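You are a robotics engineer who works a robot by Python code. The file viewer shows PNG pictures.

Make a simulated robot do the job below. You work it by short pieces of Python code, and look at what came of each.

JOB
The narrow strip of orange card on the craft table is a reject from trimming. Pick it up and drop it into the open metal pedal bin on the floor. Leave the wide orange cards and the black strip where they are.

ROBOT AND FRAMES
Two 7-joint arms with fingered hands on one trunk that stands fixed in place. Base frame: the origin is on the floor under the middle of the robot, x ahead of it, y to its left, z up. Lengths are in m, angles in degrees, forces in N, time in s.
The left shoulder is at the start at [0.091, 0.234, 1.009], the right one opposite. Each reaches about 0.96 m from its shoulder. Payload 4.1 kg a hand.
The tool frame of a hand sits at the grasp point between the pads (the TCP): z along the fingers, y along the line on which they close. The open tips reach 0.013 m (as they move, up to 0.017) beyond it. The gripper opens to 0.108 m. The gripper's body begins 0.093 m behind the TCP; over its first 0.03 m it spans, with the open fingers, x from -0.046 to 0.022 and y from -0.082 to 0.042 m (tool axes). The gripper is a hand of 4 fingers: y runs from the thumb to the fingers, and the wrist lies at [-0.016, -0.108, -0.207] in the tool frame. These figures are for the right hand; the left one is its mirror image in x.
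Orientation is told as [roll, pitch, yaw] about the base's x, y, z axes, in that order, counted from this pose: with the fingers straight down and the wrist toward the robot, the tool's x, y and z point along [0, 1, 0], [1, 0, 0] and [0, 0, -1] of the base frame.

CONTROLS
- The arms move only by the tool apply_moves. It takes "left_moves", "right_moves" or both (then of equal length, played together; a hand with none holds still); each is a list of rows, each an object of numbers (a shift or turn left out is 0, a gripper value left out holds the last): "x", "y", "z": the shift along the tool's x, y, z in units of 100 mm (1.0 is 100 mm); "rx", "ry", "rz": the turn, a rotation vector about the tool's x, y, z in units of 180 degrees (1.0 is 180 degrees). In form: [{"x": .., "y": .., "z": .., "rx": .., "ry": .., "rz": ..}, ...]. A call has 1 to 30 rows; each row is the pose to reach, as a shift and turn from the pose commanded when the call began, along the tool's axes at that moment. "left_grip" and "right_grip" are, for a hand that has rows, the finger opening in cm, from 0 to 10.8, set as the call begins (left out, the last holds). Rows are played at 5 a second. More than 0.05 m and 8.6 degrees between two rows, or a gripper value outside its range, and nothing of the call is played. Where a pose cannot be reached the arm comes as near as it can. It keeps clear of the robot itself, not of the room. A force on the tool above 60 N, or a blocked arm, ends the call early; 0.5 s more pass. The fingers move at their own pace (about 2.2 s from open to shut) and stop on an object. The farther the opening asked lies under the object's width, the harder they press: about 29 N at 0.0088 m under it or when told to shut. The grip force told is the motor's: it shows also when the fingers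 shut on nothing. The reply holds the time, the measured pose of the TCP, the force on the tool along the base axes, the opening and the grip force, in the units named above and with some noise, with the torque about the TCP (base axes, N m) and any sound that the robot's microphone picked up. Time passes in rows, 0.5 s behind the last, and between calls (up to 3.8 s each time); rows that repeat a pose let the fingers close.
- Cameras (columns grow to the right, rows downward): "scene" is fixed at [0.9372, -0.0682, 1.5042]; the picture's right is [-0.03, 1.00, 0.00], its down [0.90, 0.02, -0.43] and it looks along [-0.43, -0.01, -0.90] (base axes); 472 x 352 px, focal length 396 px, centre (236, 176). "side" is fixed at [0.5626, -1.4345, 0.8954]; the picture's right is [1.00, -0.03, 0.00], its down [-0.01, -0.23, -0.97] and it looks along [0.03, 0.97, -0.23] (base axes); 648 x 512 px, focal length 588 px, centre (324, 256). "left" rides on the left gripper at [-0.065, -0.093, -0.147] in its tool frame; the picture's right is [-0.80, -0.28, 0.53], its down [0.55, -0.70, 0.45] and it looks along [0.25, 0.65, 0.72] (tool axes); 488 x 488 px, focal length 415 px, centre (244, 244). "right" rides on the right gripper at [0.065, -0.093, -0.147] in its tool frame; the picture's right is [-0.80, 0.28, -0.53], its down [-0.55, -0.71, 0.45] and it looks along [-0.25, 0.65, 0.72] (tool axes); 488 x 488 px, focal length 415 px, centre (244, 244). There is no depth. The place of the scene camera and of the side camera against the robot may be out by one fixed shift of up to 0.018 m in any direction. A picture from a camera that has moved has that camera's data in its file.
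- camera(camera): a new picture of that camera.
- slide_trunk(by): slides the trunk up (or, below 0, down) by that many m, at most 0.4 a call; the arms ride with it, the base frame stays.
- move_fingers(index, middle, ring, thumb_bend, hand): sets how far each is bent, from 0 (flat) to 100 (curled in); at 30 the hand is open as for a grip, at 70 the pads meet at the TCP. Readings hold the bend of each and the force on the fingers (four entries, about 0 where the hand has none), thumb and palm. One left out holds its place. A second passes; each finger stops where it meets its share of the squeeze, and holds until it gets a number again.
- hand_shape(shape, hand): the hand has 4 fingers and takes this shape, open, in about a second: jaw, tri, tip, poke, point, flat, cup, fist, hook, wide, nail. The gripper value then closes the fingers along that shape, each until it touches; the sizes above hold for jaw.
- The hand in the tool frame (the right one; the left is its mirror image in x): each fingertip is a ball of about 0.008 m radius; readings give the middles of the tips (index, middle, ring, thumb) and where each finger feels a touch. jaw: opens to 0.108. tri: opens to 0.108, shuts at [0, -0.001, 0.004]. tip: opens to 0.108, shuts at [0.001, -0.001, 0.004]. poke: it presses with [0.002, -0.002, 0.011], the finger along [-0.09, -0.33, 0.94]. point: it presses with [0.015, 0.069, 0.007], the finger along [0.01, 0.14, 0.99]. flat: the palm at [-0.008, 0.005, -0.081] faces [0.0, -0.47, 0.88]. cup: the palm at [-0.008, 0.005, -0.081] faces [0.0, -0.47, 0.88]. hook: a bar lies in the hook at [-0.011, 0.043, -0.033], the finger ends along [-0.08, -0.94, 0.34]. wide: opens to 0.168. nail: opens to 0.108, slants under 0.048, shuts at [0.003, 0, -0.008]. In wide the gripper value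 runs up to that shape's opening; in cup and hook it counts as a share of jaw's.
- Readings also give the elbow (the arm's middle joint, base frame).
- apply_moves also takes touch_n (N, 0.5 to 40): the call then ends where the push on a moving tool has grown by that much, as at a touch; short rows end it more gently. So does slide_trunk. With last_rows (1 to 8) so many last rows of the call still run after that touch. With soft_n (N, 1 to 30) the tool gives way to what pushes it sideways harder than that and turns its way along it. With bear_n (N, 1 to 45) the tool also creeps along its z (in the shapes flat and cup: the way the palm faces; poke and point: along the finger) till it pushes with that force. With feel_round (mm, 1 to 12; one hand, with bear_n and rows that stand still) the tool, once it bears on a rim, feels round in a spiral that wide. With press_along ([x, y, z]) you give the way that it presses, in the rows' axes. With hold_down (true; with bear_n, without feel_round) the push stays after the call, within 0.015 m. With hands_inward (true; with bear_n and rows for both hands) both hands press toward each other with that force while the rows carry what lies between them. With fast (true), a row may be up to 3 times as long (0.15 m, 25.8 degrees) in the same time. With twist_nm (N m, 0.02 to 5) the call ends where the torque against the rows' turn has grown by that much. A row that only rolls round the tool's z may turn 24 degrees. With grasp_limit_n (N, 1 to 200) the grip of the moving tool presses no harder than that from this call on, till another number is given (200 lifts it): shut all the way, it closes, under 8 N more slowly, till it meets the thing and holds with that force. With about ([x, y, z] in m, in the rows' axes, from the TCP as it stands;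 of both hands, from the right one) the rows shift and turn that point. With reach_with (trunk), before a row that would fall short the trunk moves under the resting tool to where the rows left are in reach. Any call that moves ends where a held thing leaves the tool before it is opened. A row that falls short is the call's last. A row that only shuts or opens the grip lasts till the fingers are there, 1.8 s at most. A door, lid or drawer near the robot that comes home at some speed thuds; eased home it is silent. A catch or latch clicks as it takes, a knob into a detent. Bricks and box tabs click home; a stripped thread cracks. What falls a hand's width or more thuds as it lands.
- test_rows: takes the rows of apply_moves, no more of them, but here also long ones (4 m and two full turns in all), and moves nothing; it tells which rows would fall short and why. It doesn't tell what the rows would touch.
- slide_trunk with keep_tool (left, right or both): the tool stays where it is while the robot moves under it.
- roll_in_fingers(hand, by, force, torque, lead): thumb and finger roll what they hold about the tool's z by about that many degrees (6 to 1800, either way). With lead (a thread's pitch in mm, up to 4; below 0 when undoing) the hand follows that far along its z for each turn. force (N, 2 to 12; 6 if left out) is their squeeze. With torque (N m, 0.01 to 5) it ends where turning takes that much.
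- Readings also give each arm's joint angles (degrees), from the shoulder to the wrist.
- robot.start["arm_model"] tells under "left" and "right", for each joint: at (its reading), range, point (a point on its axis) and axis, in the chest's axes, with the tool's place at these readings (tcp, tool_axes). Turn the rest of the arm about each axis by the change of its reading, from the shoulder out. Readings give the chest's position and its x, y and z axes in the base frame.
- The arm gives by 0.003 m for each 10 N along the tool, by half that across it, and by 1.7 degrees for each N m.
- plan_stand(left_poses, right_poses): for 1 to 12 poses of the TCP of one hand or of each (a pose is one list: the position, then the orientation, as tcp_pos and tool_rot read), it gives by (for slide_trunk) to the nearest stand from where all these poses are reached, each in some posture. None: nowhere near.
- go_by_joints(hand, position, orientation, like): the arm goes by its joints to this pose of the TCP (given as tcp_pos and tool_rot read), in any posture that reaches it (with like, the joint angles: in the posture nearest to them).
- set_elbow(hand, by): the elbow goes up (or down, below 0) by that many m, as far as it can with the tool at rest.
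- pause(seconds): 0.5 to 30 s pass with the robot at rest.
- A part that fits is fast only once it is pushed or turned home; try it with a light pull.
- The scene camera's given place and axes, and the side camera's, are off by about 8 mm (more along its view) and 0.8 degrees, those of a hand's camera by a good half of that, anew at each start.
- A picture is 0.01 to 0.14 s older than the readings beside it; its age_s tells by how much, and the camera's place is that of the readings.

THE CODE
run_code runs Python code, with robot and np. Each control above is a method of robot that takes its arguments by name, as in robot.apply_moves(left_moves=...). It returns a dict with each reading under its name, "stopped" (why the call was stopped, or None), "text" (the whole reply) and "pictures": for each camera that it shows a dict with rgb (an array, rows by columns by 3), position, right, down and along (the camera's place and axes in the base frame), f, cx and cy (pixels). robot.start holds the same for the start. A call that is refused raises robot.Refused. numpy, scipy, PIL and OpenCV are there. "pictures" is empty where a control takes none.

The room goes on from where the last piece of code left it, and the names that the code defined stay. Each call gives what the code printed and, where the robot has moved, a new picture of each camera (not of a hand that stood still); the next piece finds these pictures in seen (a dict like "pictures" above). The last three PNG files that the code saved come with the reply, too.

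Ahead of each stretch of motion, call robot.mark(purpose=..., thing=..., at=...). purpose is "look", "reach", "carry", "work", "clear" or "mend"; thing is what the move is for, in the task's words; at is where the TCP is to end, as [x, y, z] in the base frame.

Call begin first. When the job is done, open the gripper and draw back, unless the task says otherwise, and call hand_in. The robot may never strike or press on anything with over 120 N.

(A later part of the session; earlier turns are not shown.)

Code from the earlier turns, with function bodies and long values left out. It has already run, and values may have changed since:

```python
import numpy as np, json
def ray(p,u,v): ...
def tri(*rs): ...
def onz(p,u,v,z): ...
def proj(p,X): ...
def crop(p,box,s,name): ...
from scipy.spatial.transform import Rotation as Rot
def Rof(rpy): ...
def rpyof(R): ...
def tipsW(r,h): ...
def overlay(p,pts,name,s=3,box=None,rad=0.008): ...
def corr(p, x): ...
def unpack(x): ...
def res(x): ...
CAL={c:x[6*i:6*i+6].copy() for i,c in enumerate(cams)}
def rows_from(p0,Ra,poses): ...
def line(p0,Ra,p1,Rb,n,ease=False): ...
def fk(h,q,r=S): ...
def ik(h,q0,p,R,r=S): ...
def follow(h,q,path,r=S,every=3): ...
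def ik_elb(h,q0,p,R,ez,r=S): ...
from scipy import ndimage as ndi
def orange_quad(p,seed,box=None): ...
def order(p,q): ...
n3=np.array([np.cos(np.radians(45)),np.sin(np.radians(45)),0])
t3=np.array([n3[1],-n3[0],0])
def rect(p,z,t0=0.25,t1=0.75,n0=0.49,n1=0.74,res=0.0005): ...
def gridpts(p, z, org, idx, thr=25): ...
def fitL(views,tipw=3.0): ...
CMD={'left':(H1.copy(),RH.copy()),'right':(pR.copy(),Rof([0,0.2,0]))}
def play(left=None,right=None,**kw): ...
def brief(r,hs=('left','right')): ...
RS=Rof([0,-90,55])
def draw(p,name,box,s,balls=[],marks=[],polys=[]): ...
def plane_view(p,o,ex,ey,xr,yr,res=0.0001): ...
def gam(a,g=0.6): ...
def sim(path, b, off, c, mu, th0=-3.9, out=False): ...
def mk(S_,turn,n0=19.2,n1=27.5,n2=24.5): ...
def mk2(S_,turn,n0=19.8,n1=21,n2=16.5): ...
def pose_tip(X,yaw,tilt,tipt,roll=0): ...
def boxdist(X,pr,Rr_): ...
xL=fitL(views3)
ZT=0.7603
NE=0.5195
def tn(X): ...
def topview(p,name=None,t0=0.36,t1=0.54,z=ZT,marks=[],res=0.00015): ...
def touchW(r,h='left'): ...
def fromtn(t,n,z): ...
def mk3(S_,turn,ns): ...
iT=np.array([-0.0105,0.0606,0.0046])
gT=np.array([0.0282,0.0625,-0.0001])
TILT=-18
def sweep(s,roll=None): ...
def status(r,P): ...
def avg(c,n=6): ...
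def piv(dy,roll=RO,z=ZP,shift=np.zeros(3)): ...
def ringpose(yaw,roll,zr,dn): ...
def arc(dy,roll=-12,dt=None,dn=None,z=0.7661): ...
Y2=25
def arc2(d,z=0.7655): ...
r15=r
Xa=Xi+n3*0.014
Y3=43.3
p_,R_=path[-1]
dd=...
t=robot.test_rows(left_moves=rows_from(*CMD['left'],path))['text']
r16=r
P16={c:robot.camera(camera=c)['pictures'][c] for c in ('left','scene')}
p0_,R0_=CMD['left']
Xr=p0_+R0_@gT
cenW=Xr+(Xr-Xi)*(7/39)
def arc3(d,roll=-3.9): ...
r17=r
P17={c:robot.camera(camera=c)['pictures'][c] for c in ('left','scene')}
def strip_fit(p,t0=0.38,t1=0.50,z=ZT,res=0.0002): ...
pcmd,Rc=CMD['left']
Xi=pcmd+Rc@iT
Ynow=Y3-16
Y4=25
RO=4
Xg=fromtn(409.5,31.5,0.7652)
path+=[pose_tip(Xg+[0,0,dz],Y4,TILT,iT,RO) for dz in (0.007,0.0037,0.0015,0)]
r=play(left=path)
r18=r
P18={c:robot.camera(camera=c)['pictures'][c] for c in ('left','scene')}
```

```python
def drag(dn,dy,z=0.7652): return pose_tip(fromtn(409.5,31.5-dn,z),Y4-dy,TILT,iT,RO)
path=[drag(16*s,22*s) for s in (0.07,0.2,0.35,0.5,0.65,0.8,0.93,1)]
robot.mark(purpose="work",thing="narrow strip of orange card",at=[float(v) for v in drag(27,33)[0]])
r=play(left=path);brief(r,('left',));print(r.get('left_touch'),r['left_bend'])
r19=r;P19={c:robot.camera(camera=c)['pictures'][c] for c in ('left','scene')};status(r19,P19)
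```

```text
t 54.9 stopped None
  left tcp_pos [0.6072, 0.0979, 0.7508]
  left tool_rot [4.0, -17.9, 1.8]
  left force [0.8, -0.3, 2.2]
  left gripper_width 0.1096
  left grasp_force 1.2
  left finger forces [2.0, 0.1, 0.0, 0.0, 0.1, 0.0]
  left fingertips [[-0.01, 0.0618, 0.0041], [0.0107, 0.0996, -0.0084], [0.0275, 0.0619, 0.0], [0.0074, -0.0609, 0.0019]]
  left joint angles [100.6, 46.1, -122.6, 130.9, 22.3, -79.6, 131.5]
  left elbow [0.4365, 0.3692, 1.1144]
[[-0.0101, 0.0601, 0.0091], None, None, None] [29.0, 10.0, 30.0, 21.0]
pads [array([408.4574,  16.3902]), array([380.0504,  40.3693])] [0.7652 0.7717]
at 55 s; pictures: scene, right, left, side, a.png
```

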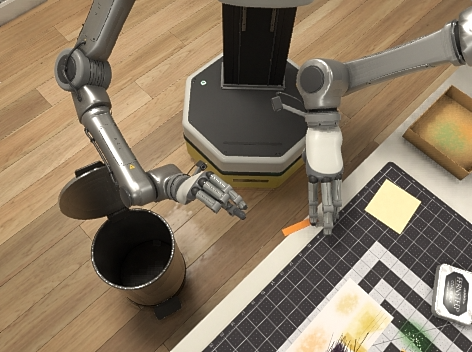

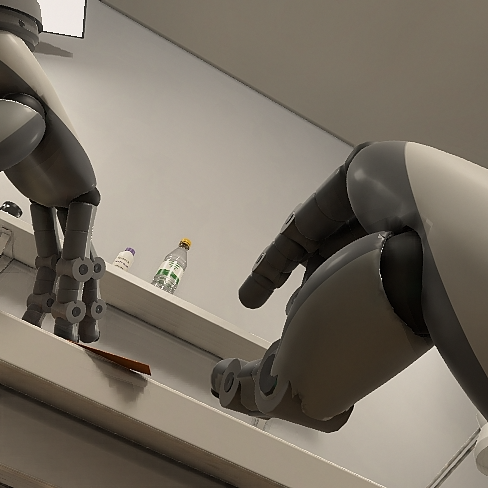

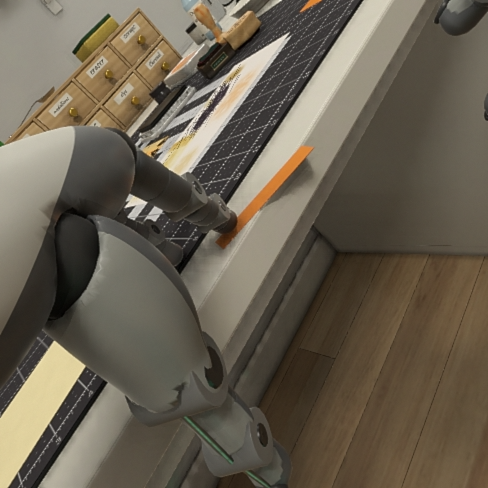

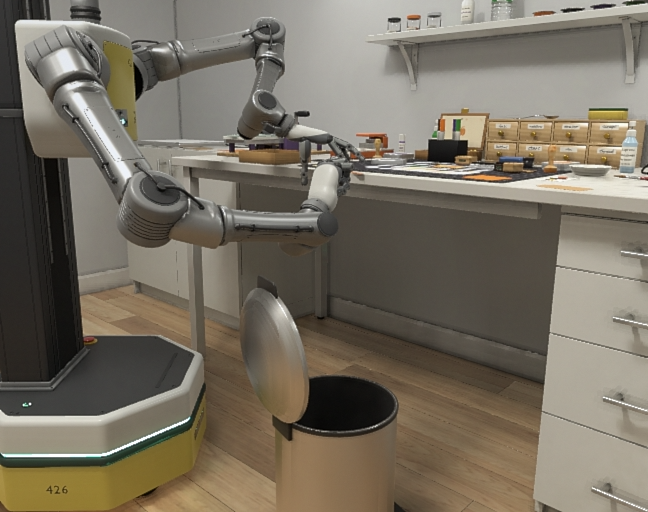

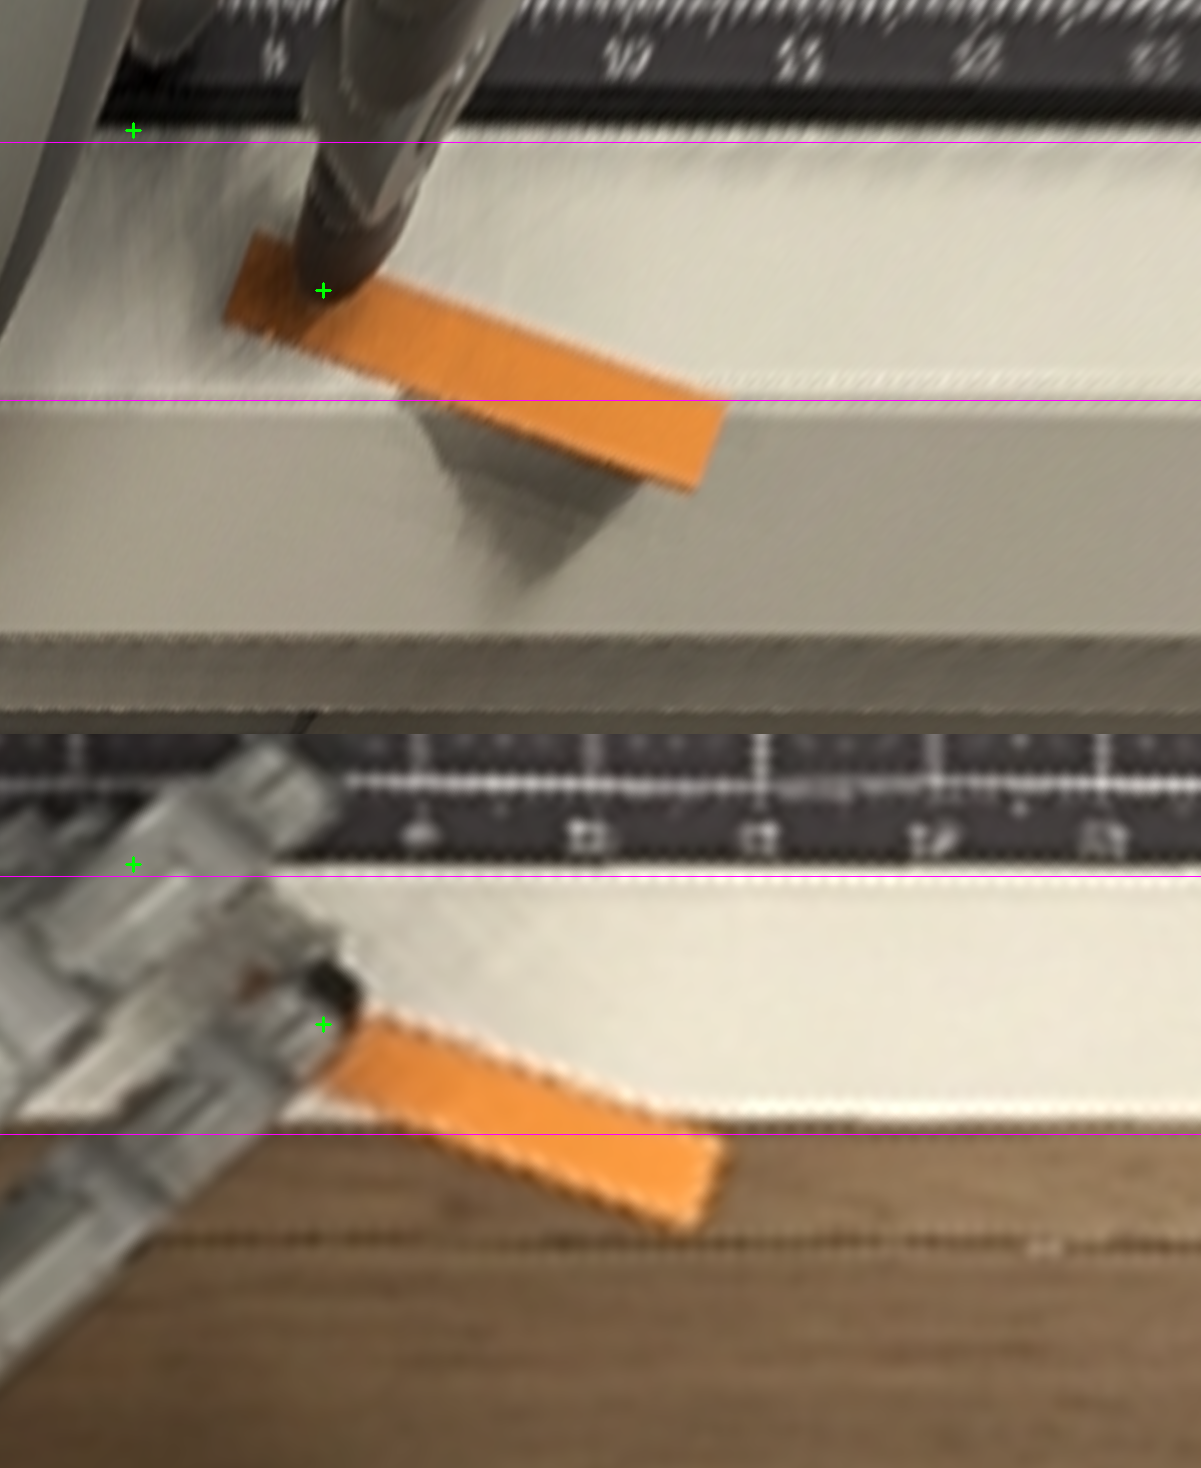

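```python
lp=[drag(16+5*s,22+9*s) for s in (0.12,0.33,0.55,0.77,0.93,1,1,1)]
PIN=fromtn(458,-13.5,0.7612);zt_=RS[:,2]
pre=PIN-zt_*(0.0035+0.028)
rp=line(*CMD['right'],pre,RS,8,True)
dd=np.array([[boxdist(p_+R_@np.array(k),*rr) for k in ([-.065,-.093,-.147],[0.007,-.061,0.002],[-.025,-.04,-.09],[-.01,.061,.004],[-.02,.05,-.05])] for (p_,R_),rr in zip(lp+lp[-1:],rp+[(PIN-zt_*.0035,RS)])]).min(0);print(dd)
t=robot.test_rows(left_moves=rows_from(*CMD['left'],lp),right_moves=rows_from(*CMD['right'],rp+[])) ['text'];print(t[:100])
assert 'every row is in reach' in t
robot.mark(purpose="reach",thing="narrow strip of orange card",at=[float(v) for v in PIN-zt_*0.0035])
r=play(left=lp,right=rp);brief(r)
r20=r;P20={c:robot.camera(camera=c)['pictures'][c] for c in ('left','scene','right')};status(r20,P20)
```

```text
[0.1572 0.1301 0.1189 0.0304 0.0359]
every row is in reach
left fingertips at the last pose, as now bent (base frame): [[0.665, 0.086, 0.
t 57.2 stopped None
  left tcp_pos [0.6066, 0.1038, 0.7508]
  left tool_rot [4.2, -18.2, -7.1]
  left force [1.2, 0.6, 2.5]
  left gripper_width 0.1093
  left grasp_force 1.4
  left finger forces [2.3, 0.0, 0.0, 0.0, 0.1, 0.0]
  left fingertips [[-0.0098, 0.0623, 0.0033], [0.0107, 0.0996, -0.0084], [0.0275, 0.0619, 0.0], [0.0074, -0.0609, 0.0019]]
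  left joint angles [99.7, 50.8, -124.6, 131.2, 13.2, -71.6, 126.3]
  left elbow [0.4252, 0.4002, 1.1115]
  right tcp_pos [0.6632, 0.0093, 0.7614]
  right tool_rot [80.4, -89.9, -25.4]
  right force [-0.5, 0.5, 0.5]
  right gripper_width 0.0318
  right grasp_force 0.1
  right finger forces [0.0, 0.1, 0.0, 0.0, 0.1, 0.0]
  right fingertips [[0.0004, 0.022, 0.0031], [-0.0098, -0.0042, -0.0509], [-0.0268, -0.0078, -0.0602], [-0.0012, -0.0237, 0.003]]
  right joint angles [35.6, 31.4, -45.6, 75.3, -152.0, -47.4, -155.6]
  right elbow [0.3211, -0.393, 0.7391]
pads [array([409.0772,  12.4317]), array([384.5902,  40.2058])] [0.7665 0.772 ]
at 57 s; pictures: scene, right, left, side, a.png
```

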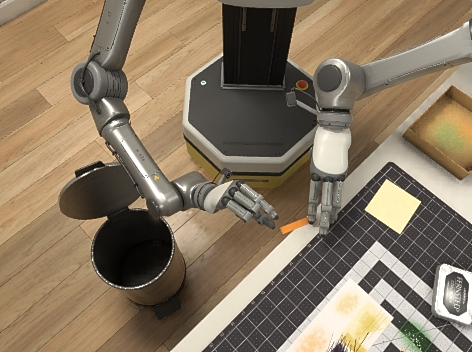

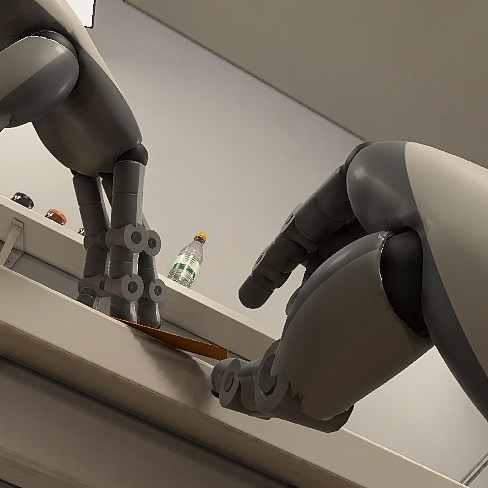

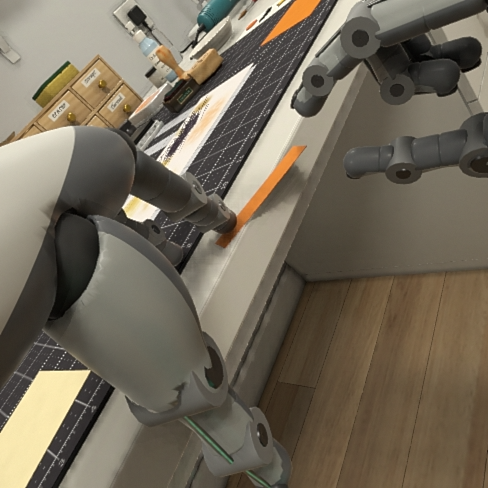

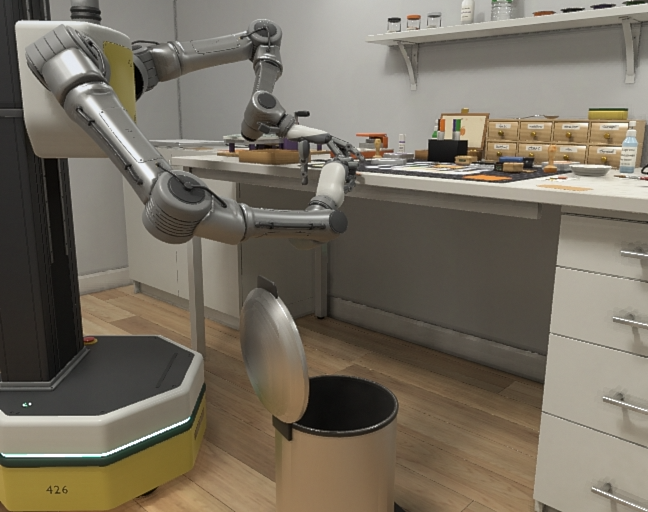

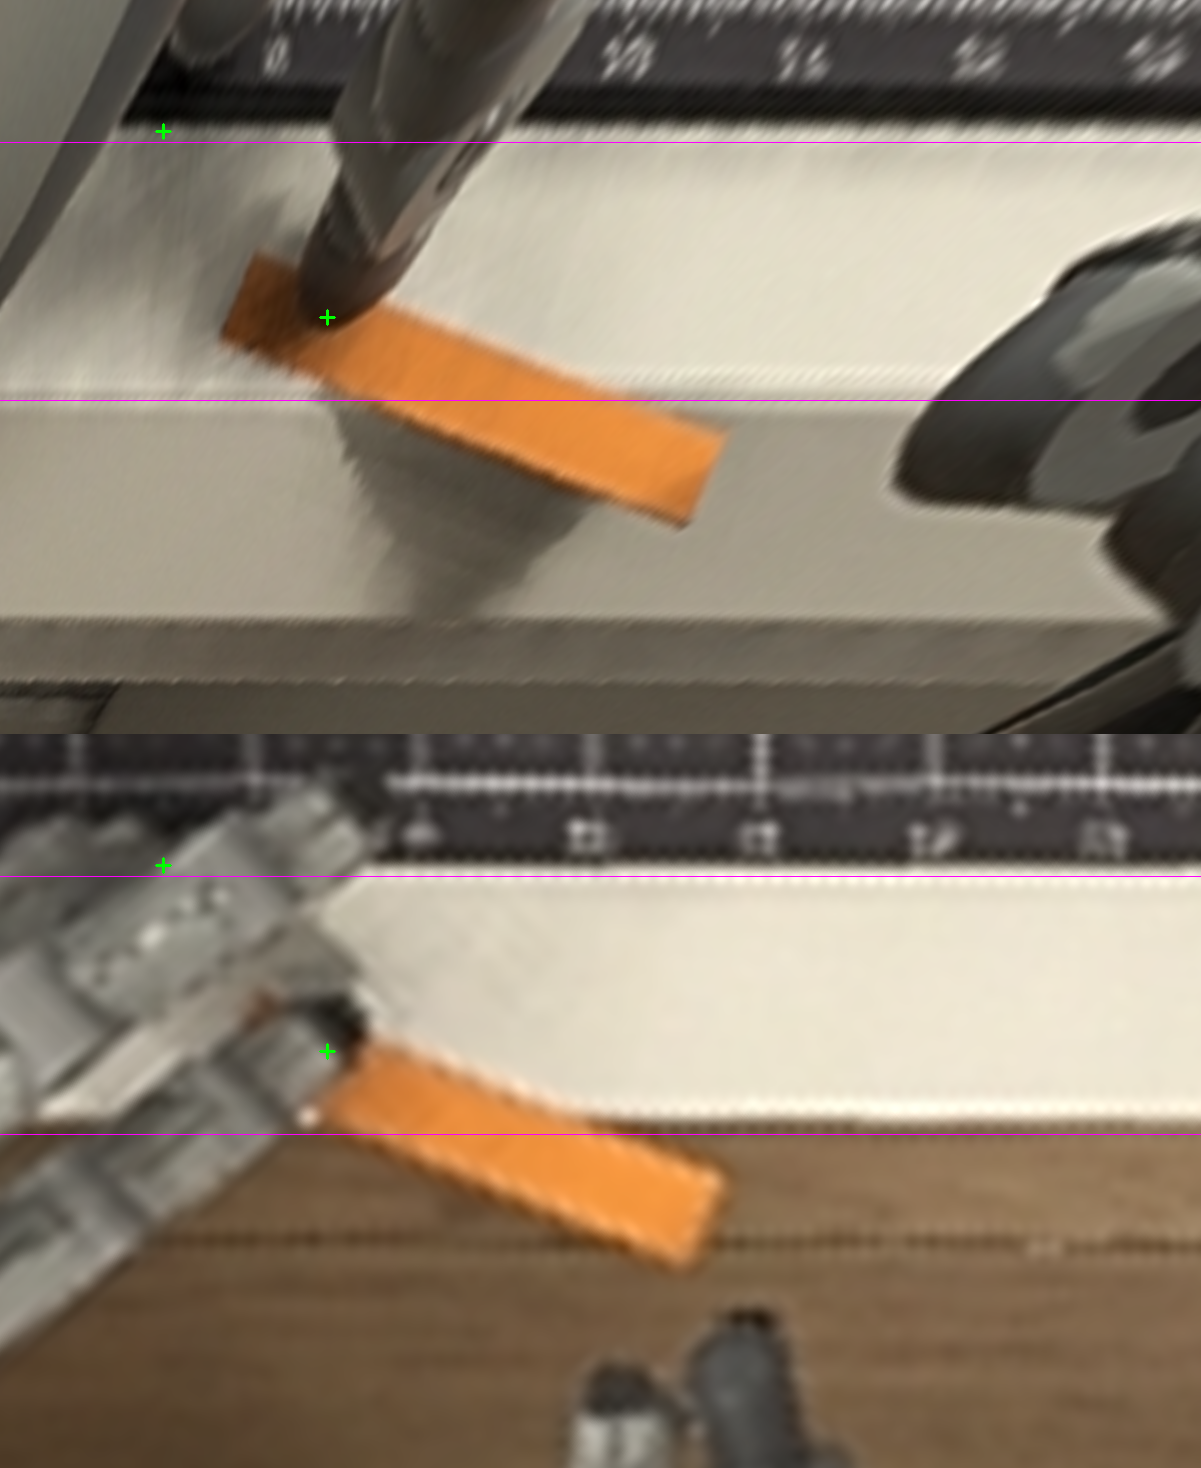

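```python
TRr=tipsW(r20,'right')[[0,3]];print([tn(X) for X in TRr],TRr[:,2])
pl=corr(P20['left'],xL[:6]);pr_=P20['right'];ps=corr(P20['scene'],CAL['scene'])
def g_(p,g=0.65): q=dict(p);q['rgb']=gam(p['rgb'],g);return q
edge=[[fromtn(t,0,ZT) for t in (380,520)]]
draw(g_(pl),'a.png',(270,80,390,200),9,TRr,[],edge)
draw(g_(pr_),'b.png',(160,280,290,410),8,TRr,[],edge)
draw(g_(ps,0.8),'c.png',(258,200,308,245),22,TRr,[],edge)
```

```text
[array([461.4811, -40.9744]), array([462.999 , -40.8218])] [0.7834 0.7377]
at 57 s; pictures: a.png, b.png, c.png
```

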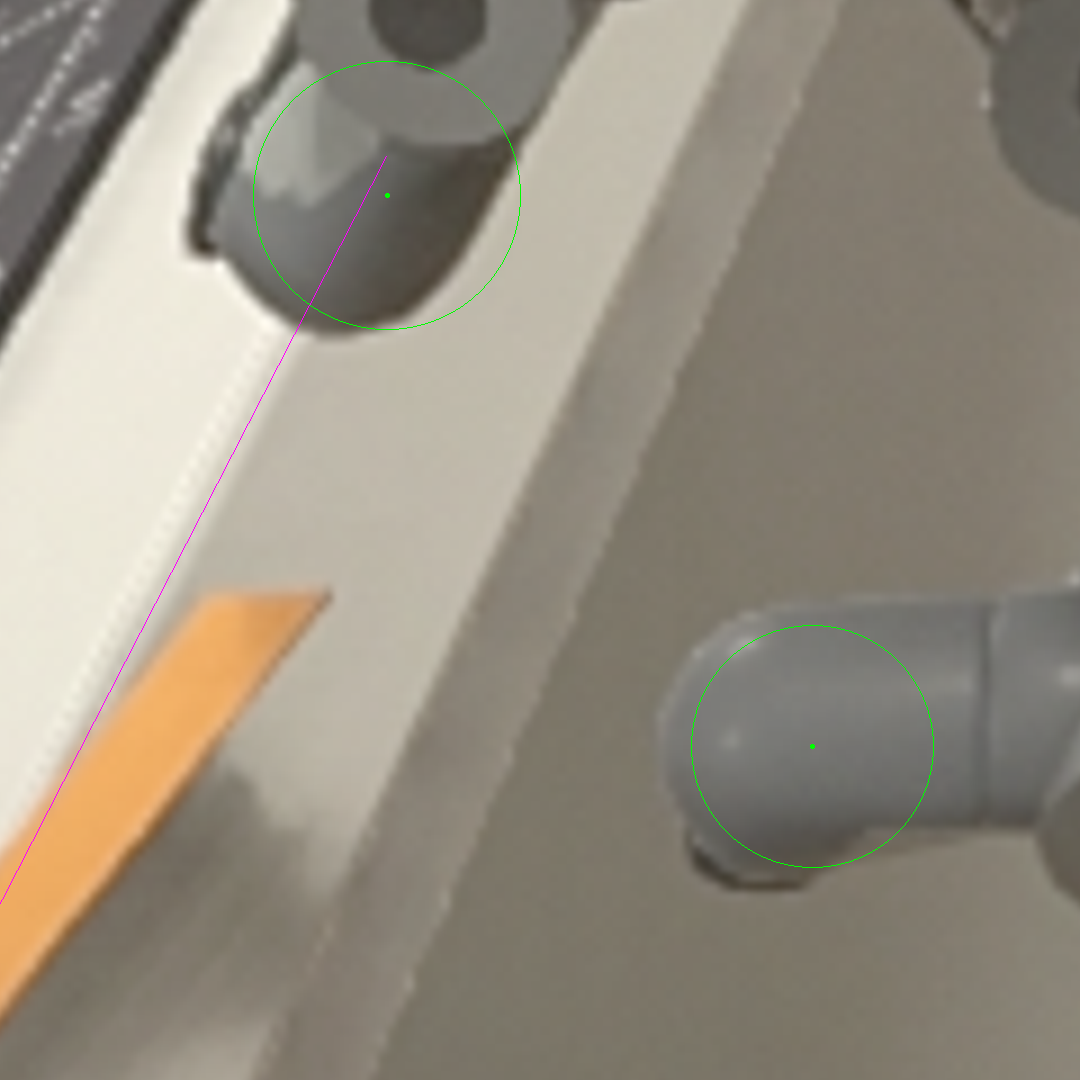

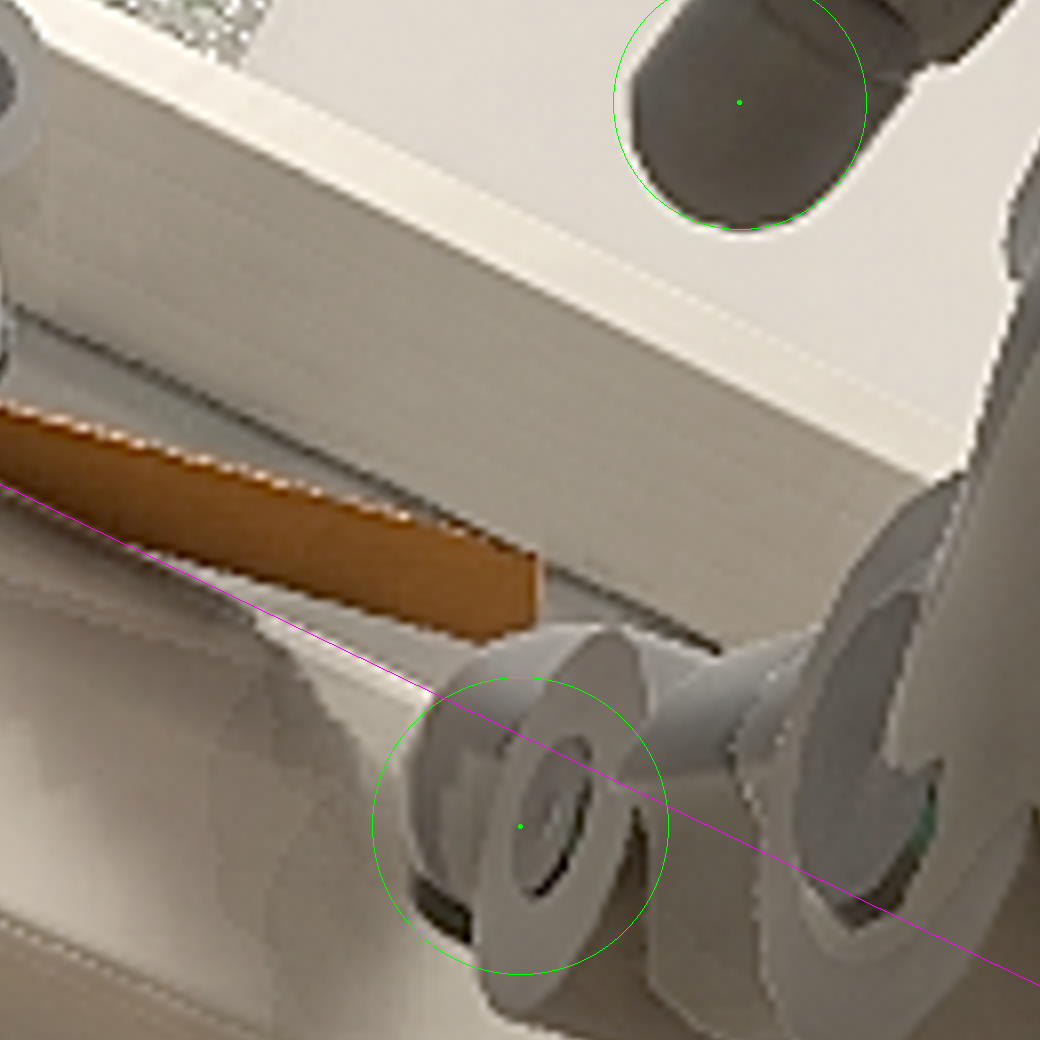

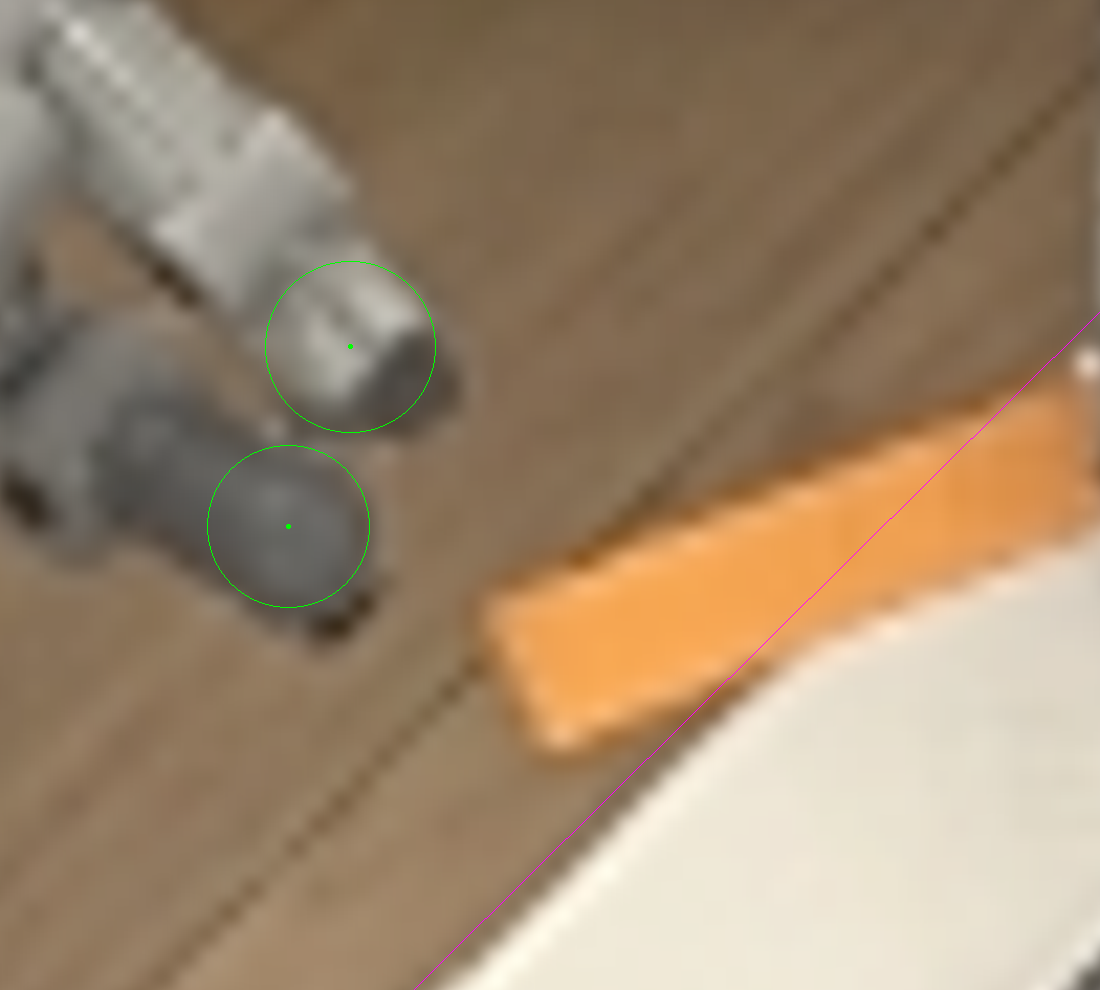

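```python
L_=lambda x,y:ray(pl,270+(x+38)/9,80+(y-1)/9);R_c=lambda x,y:ray(pr_,160+(x-3)/8,280+y/8);S_c=lambda x,y:ray(ps,258+(x-12)/22,200+(y-11)/22)
co,e1=tri(L_(333,594),R_c(540,556),S_c(472,603));ci,e2=tri(L_(205,598),R_c(538,655),S_c(552,770))
print(tn(co),co[2],e1,tn(ci),ci[2],e2)
def onray(rr,z): o,d=rr;return o+d*(z-o[2])/d[2]
print('edge scene',tn(onray(S_c(440,985),ZT)),'edge right',tn(onray(R_c(370,662),ZT-0.001)),'edge left',tn(onray(L_(235,470),ZT-0.001)))
a1=onray(S_c(1030,375),0.761);print(tn(a1))
ax=(a1-co);ax[2]=0;ax/=np.linalg.norm(ax);print('theta',np.degrees(np.arctan2(ax@n3,-ax@t3)))
lat=np.array([ax[1],-ax[0],0]);lat*=np.sign(lat@n3)
for bb,ll in ((7,5.5),(8,5.5),(8,6.8)):
    X=co+ax*bb/1000+lat*ll/1000;print(bb,ll,tn(X))
```

```text
[462.9906 -22.212 ] 0.7600538513387983 [0.0009, 0.0008, 0.0004] [468.8751  -7.6189] 0.760343520202301 [0.0012, 0.0016, 0.0012]
edge scene [491.1151  -0.0943] edge right [459.789   -2.0882] edge left [483.4272  -4.1314]
[411.2351  -1.7767]
theta 21.54625667985465
7 5.5 [458.4996 -14.5255]
8 5.5 [457.5695 -14.1583]
8 6.8 [458.0469 -12.9491]
at 57 s; pictures: none, as the robot has not moved
```

```python
PIN=fromtn(458.2,-14.3,0.7602);G=PIN-zt_*0.004+[0,0,0.0008]
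rp=line(*CMD['right'],G,RS,6,True)
robot.mark(purpose="reach",thing="narrow strip of orange card",at=[float(v) for v in G])
r=play(right=rp,right_grip=1.5,touch_n=4);brief(r,('right',));print(r['left_finger forces'])
r21=r;P21={c:robot.camera(camera=c)['pictures'][c] for c in ('left','scene','right')}
TRr=tipsW(r21,'right')[[0,3]];print([tn(X) for X in TRr],TRr[:,2])
draw(g_(corr(P21['left'],xL[:6])),'a.png',(245,95,365,215),8,TRr,[],edge)
draw(g_(P21['right']),'b.png',(160,280,290,410),7,TRr,[],edge)
draw(g_(corr(P21['scene'],CAL['scene']),0.8),'c.png',(262,203,312,248),18,TRr,[],edge)
```

```text
t 58.8 stopped None
  right tcp_pos [0.6792, 0.0304, 0.7609]
  right tool_rot [93.3, -90.0, -38.4]
  right force [-0.7, 0.9, 0.4]
  right gripper_width 0.0168
  right grasp_force 0.1
  right finger forces [0.0, 0.0, 0.0, 0.0, 0.1, 0.0]
  right fingertips [[0.0008, 0.0141, 0.0037], [-0.0098, -0.0042, -0.0509], [-0.0268, -0.0078, -0.0602], [0.0003, -0.0159, 0.0039]]
  right joint angles [38.0, 28.2, -45.8, 71.0, -153.0, -47.7, -155.2]
  right elbow [0.3359, -0.3713, 0.7434]
[2.4, 0.0, 0.0, 0.0, 0.1, 0.1]
[array([457.3467, -14.2297]), array([457.8048, -13.9467])] [0.775 0.745]
at 59 s; pictures: scene, right, side, a.png, b.png, c.png
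```

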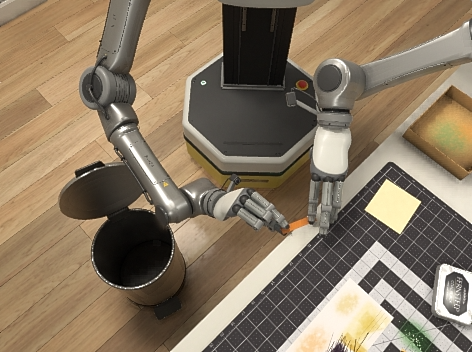

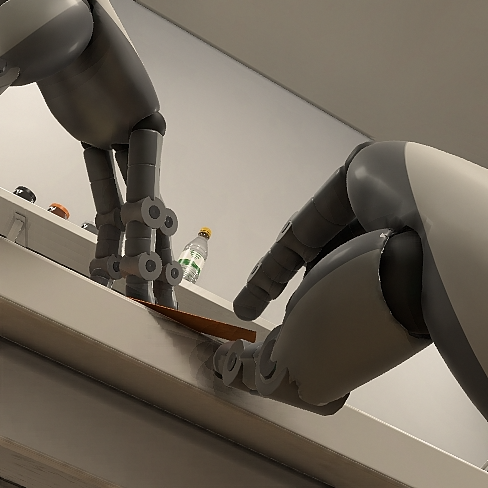

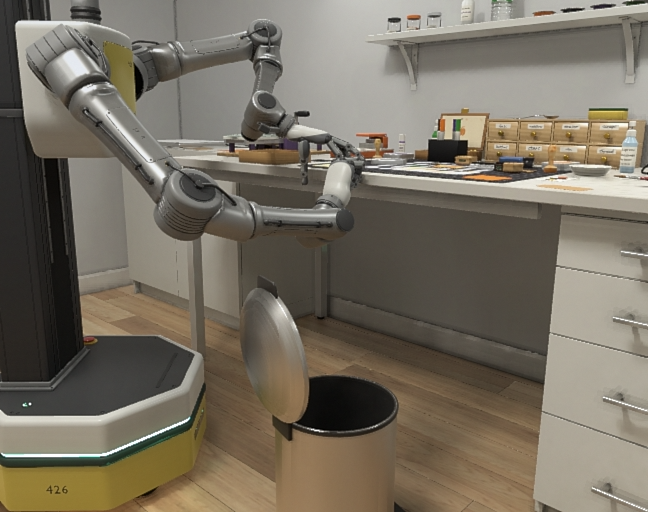

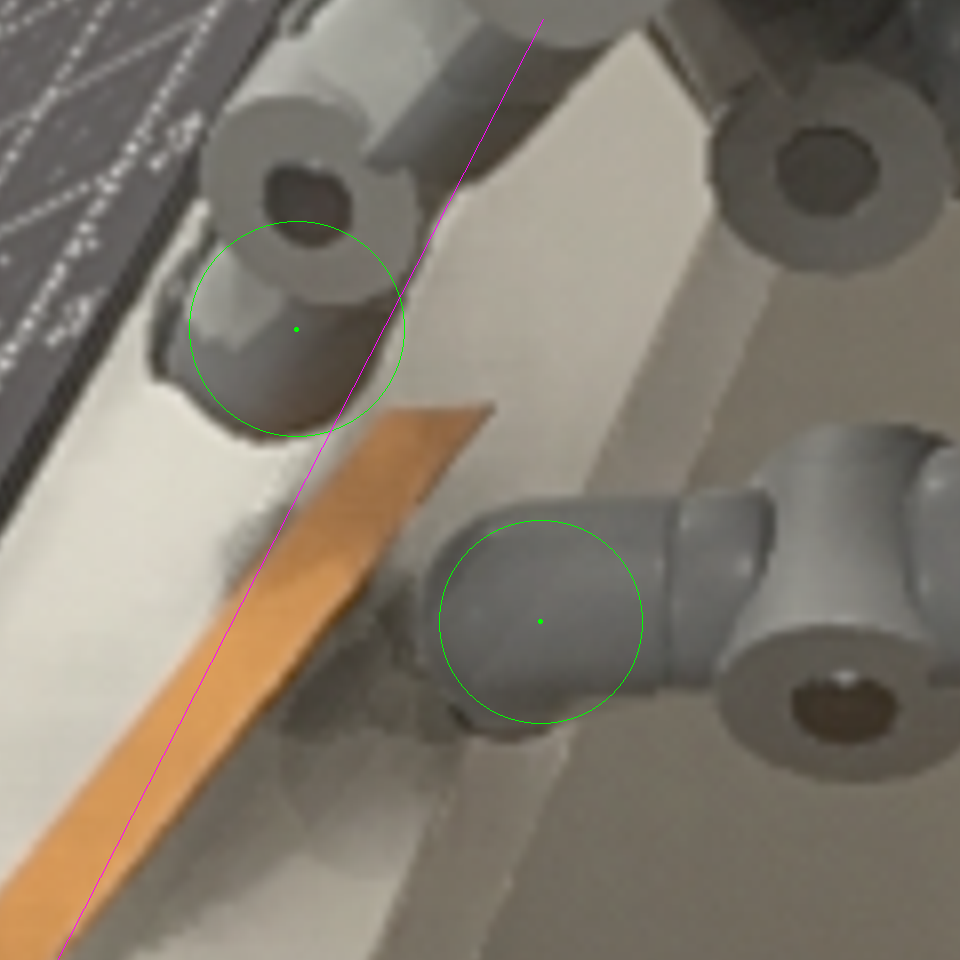

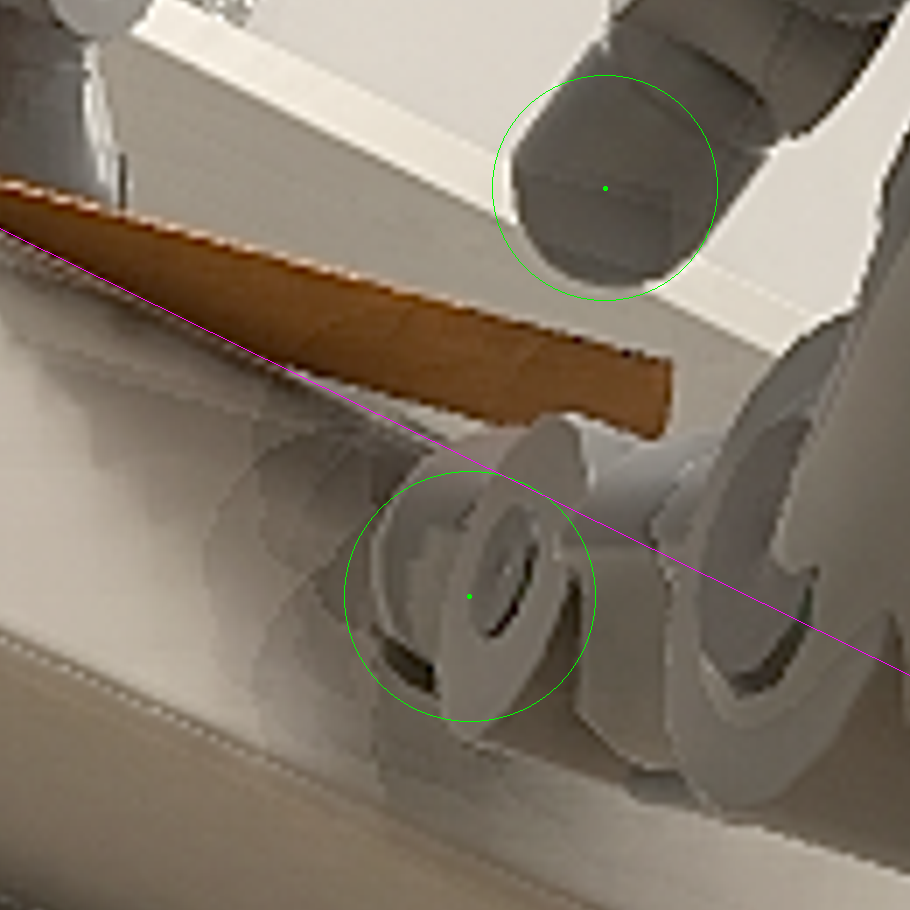

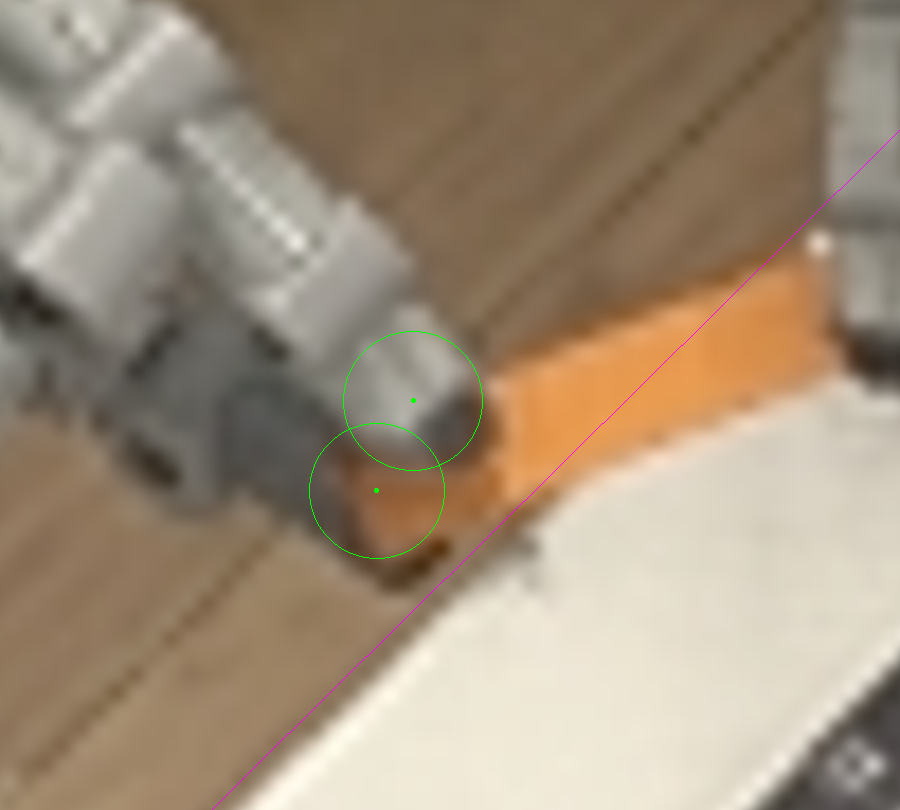

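```python
robot.mark(purpose="reach",thing="narrow strip of orange card",at=[float(v) for v in G])
r=play(right=[(G,RS)],right_grip=0,grasp_limit_n=6);brief(r,('right',));print(r.get('right_touch'),r['left_finger forces'],r['text'][-300:])
r22=r;P22={c:robot.camera(camera=c)['pictures'][c] for c in ('left','scene','right')}
TRr=tipsW(r22,'right')[[0,3]]
draw(g_(corr(P22['left'],xL[:6])),'a.png',(205,95,365,265),6,[],[],[])
draw(g_(P22['right']),'b.png',(120,260,290,410),6,[],[],[])
```

```text
t 60.1 stopped None
  right tcp_pos [0.679, 0.0301, 0.7608]
  right tool_rot [61.9, -89.9, -7.1]
  right force [1.3, 0.3, 0.2]
  right gripper_width 0.001
  right grasp_force 5.8
  right finger forces [4.6, 0.1, 0.0, 0.0, 5.0, 0.1]
  right fingertips [[0.0021, 0.0063, 0.0039], [-0.0106, -0.0041, -0.0533], [-0.0272, -0.0067, -0.0632], [0.0005, -0.0063, 0.0032]]
  right joint angles [38.0, 28.2, -45.8, 71.1, -152.9, -47.6, -155.2]
  right elbow [0.3359, -0.3713, 0.7434]
[[0.0027, -0.0006, 0.0038], None, None, [0.0001, 0.0005, 0.0028]] [2.4, 0.0, 0.0, 0.0, 0.1, 0.0] 5.8, 71.1, -152.9, -47.6, -155.2]
right_elbow: [0.3359, -0.3713, 0.7434]
right joints allow a turn about the tool's z of: [70.0, -40.0]
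trunk travel left (down, up): [-0.501, 0.439]
chest position: [0.004, -0.0004, 0.9954]
chest axes: [[1.0, 0.0, -0.0041], [0.0, 1.0, -0.0001], [0.0041, 0.0001, 1.0]]
at 60 s; pictures: scene, right, side, a.png, b.png
```

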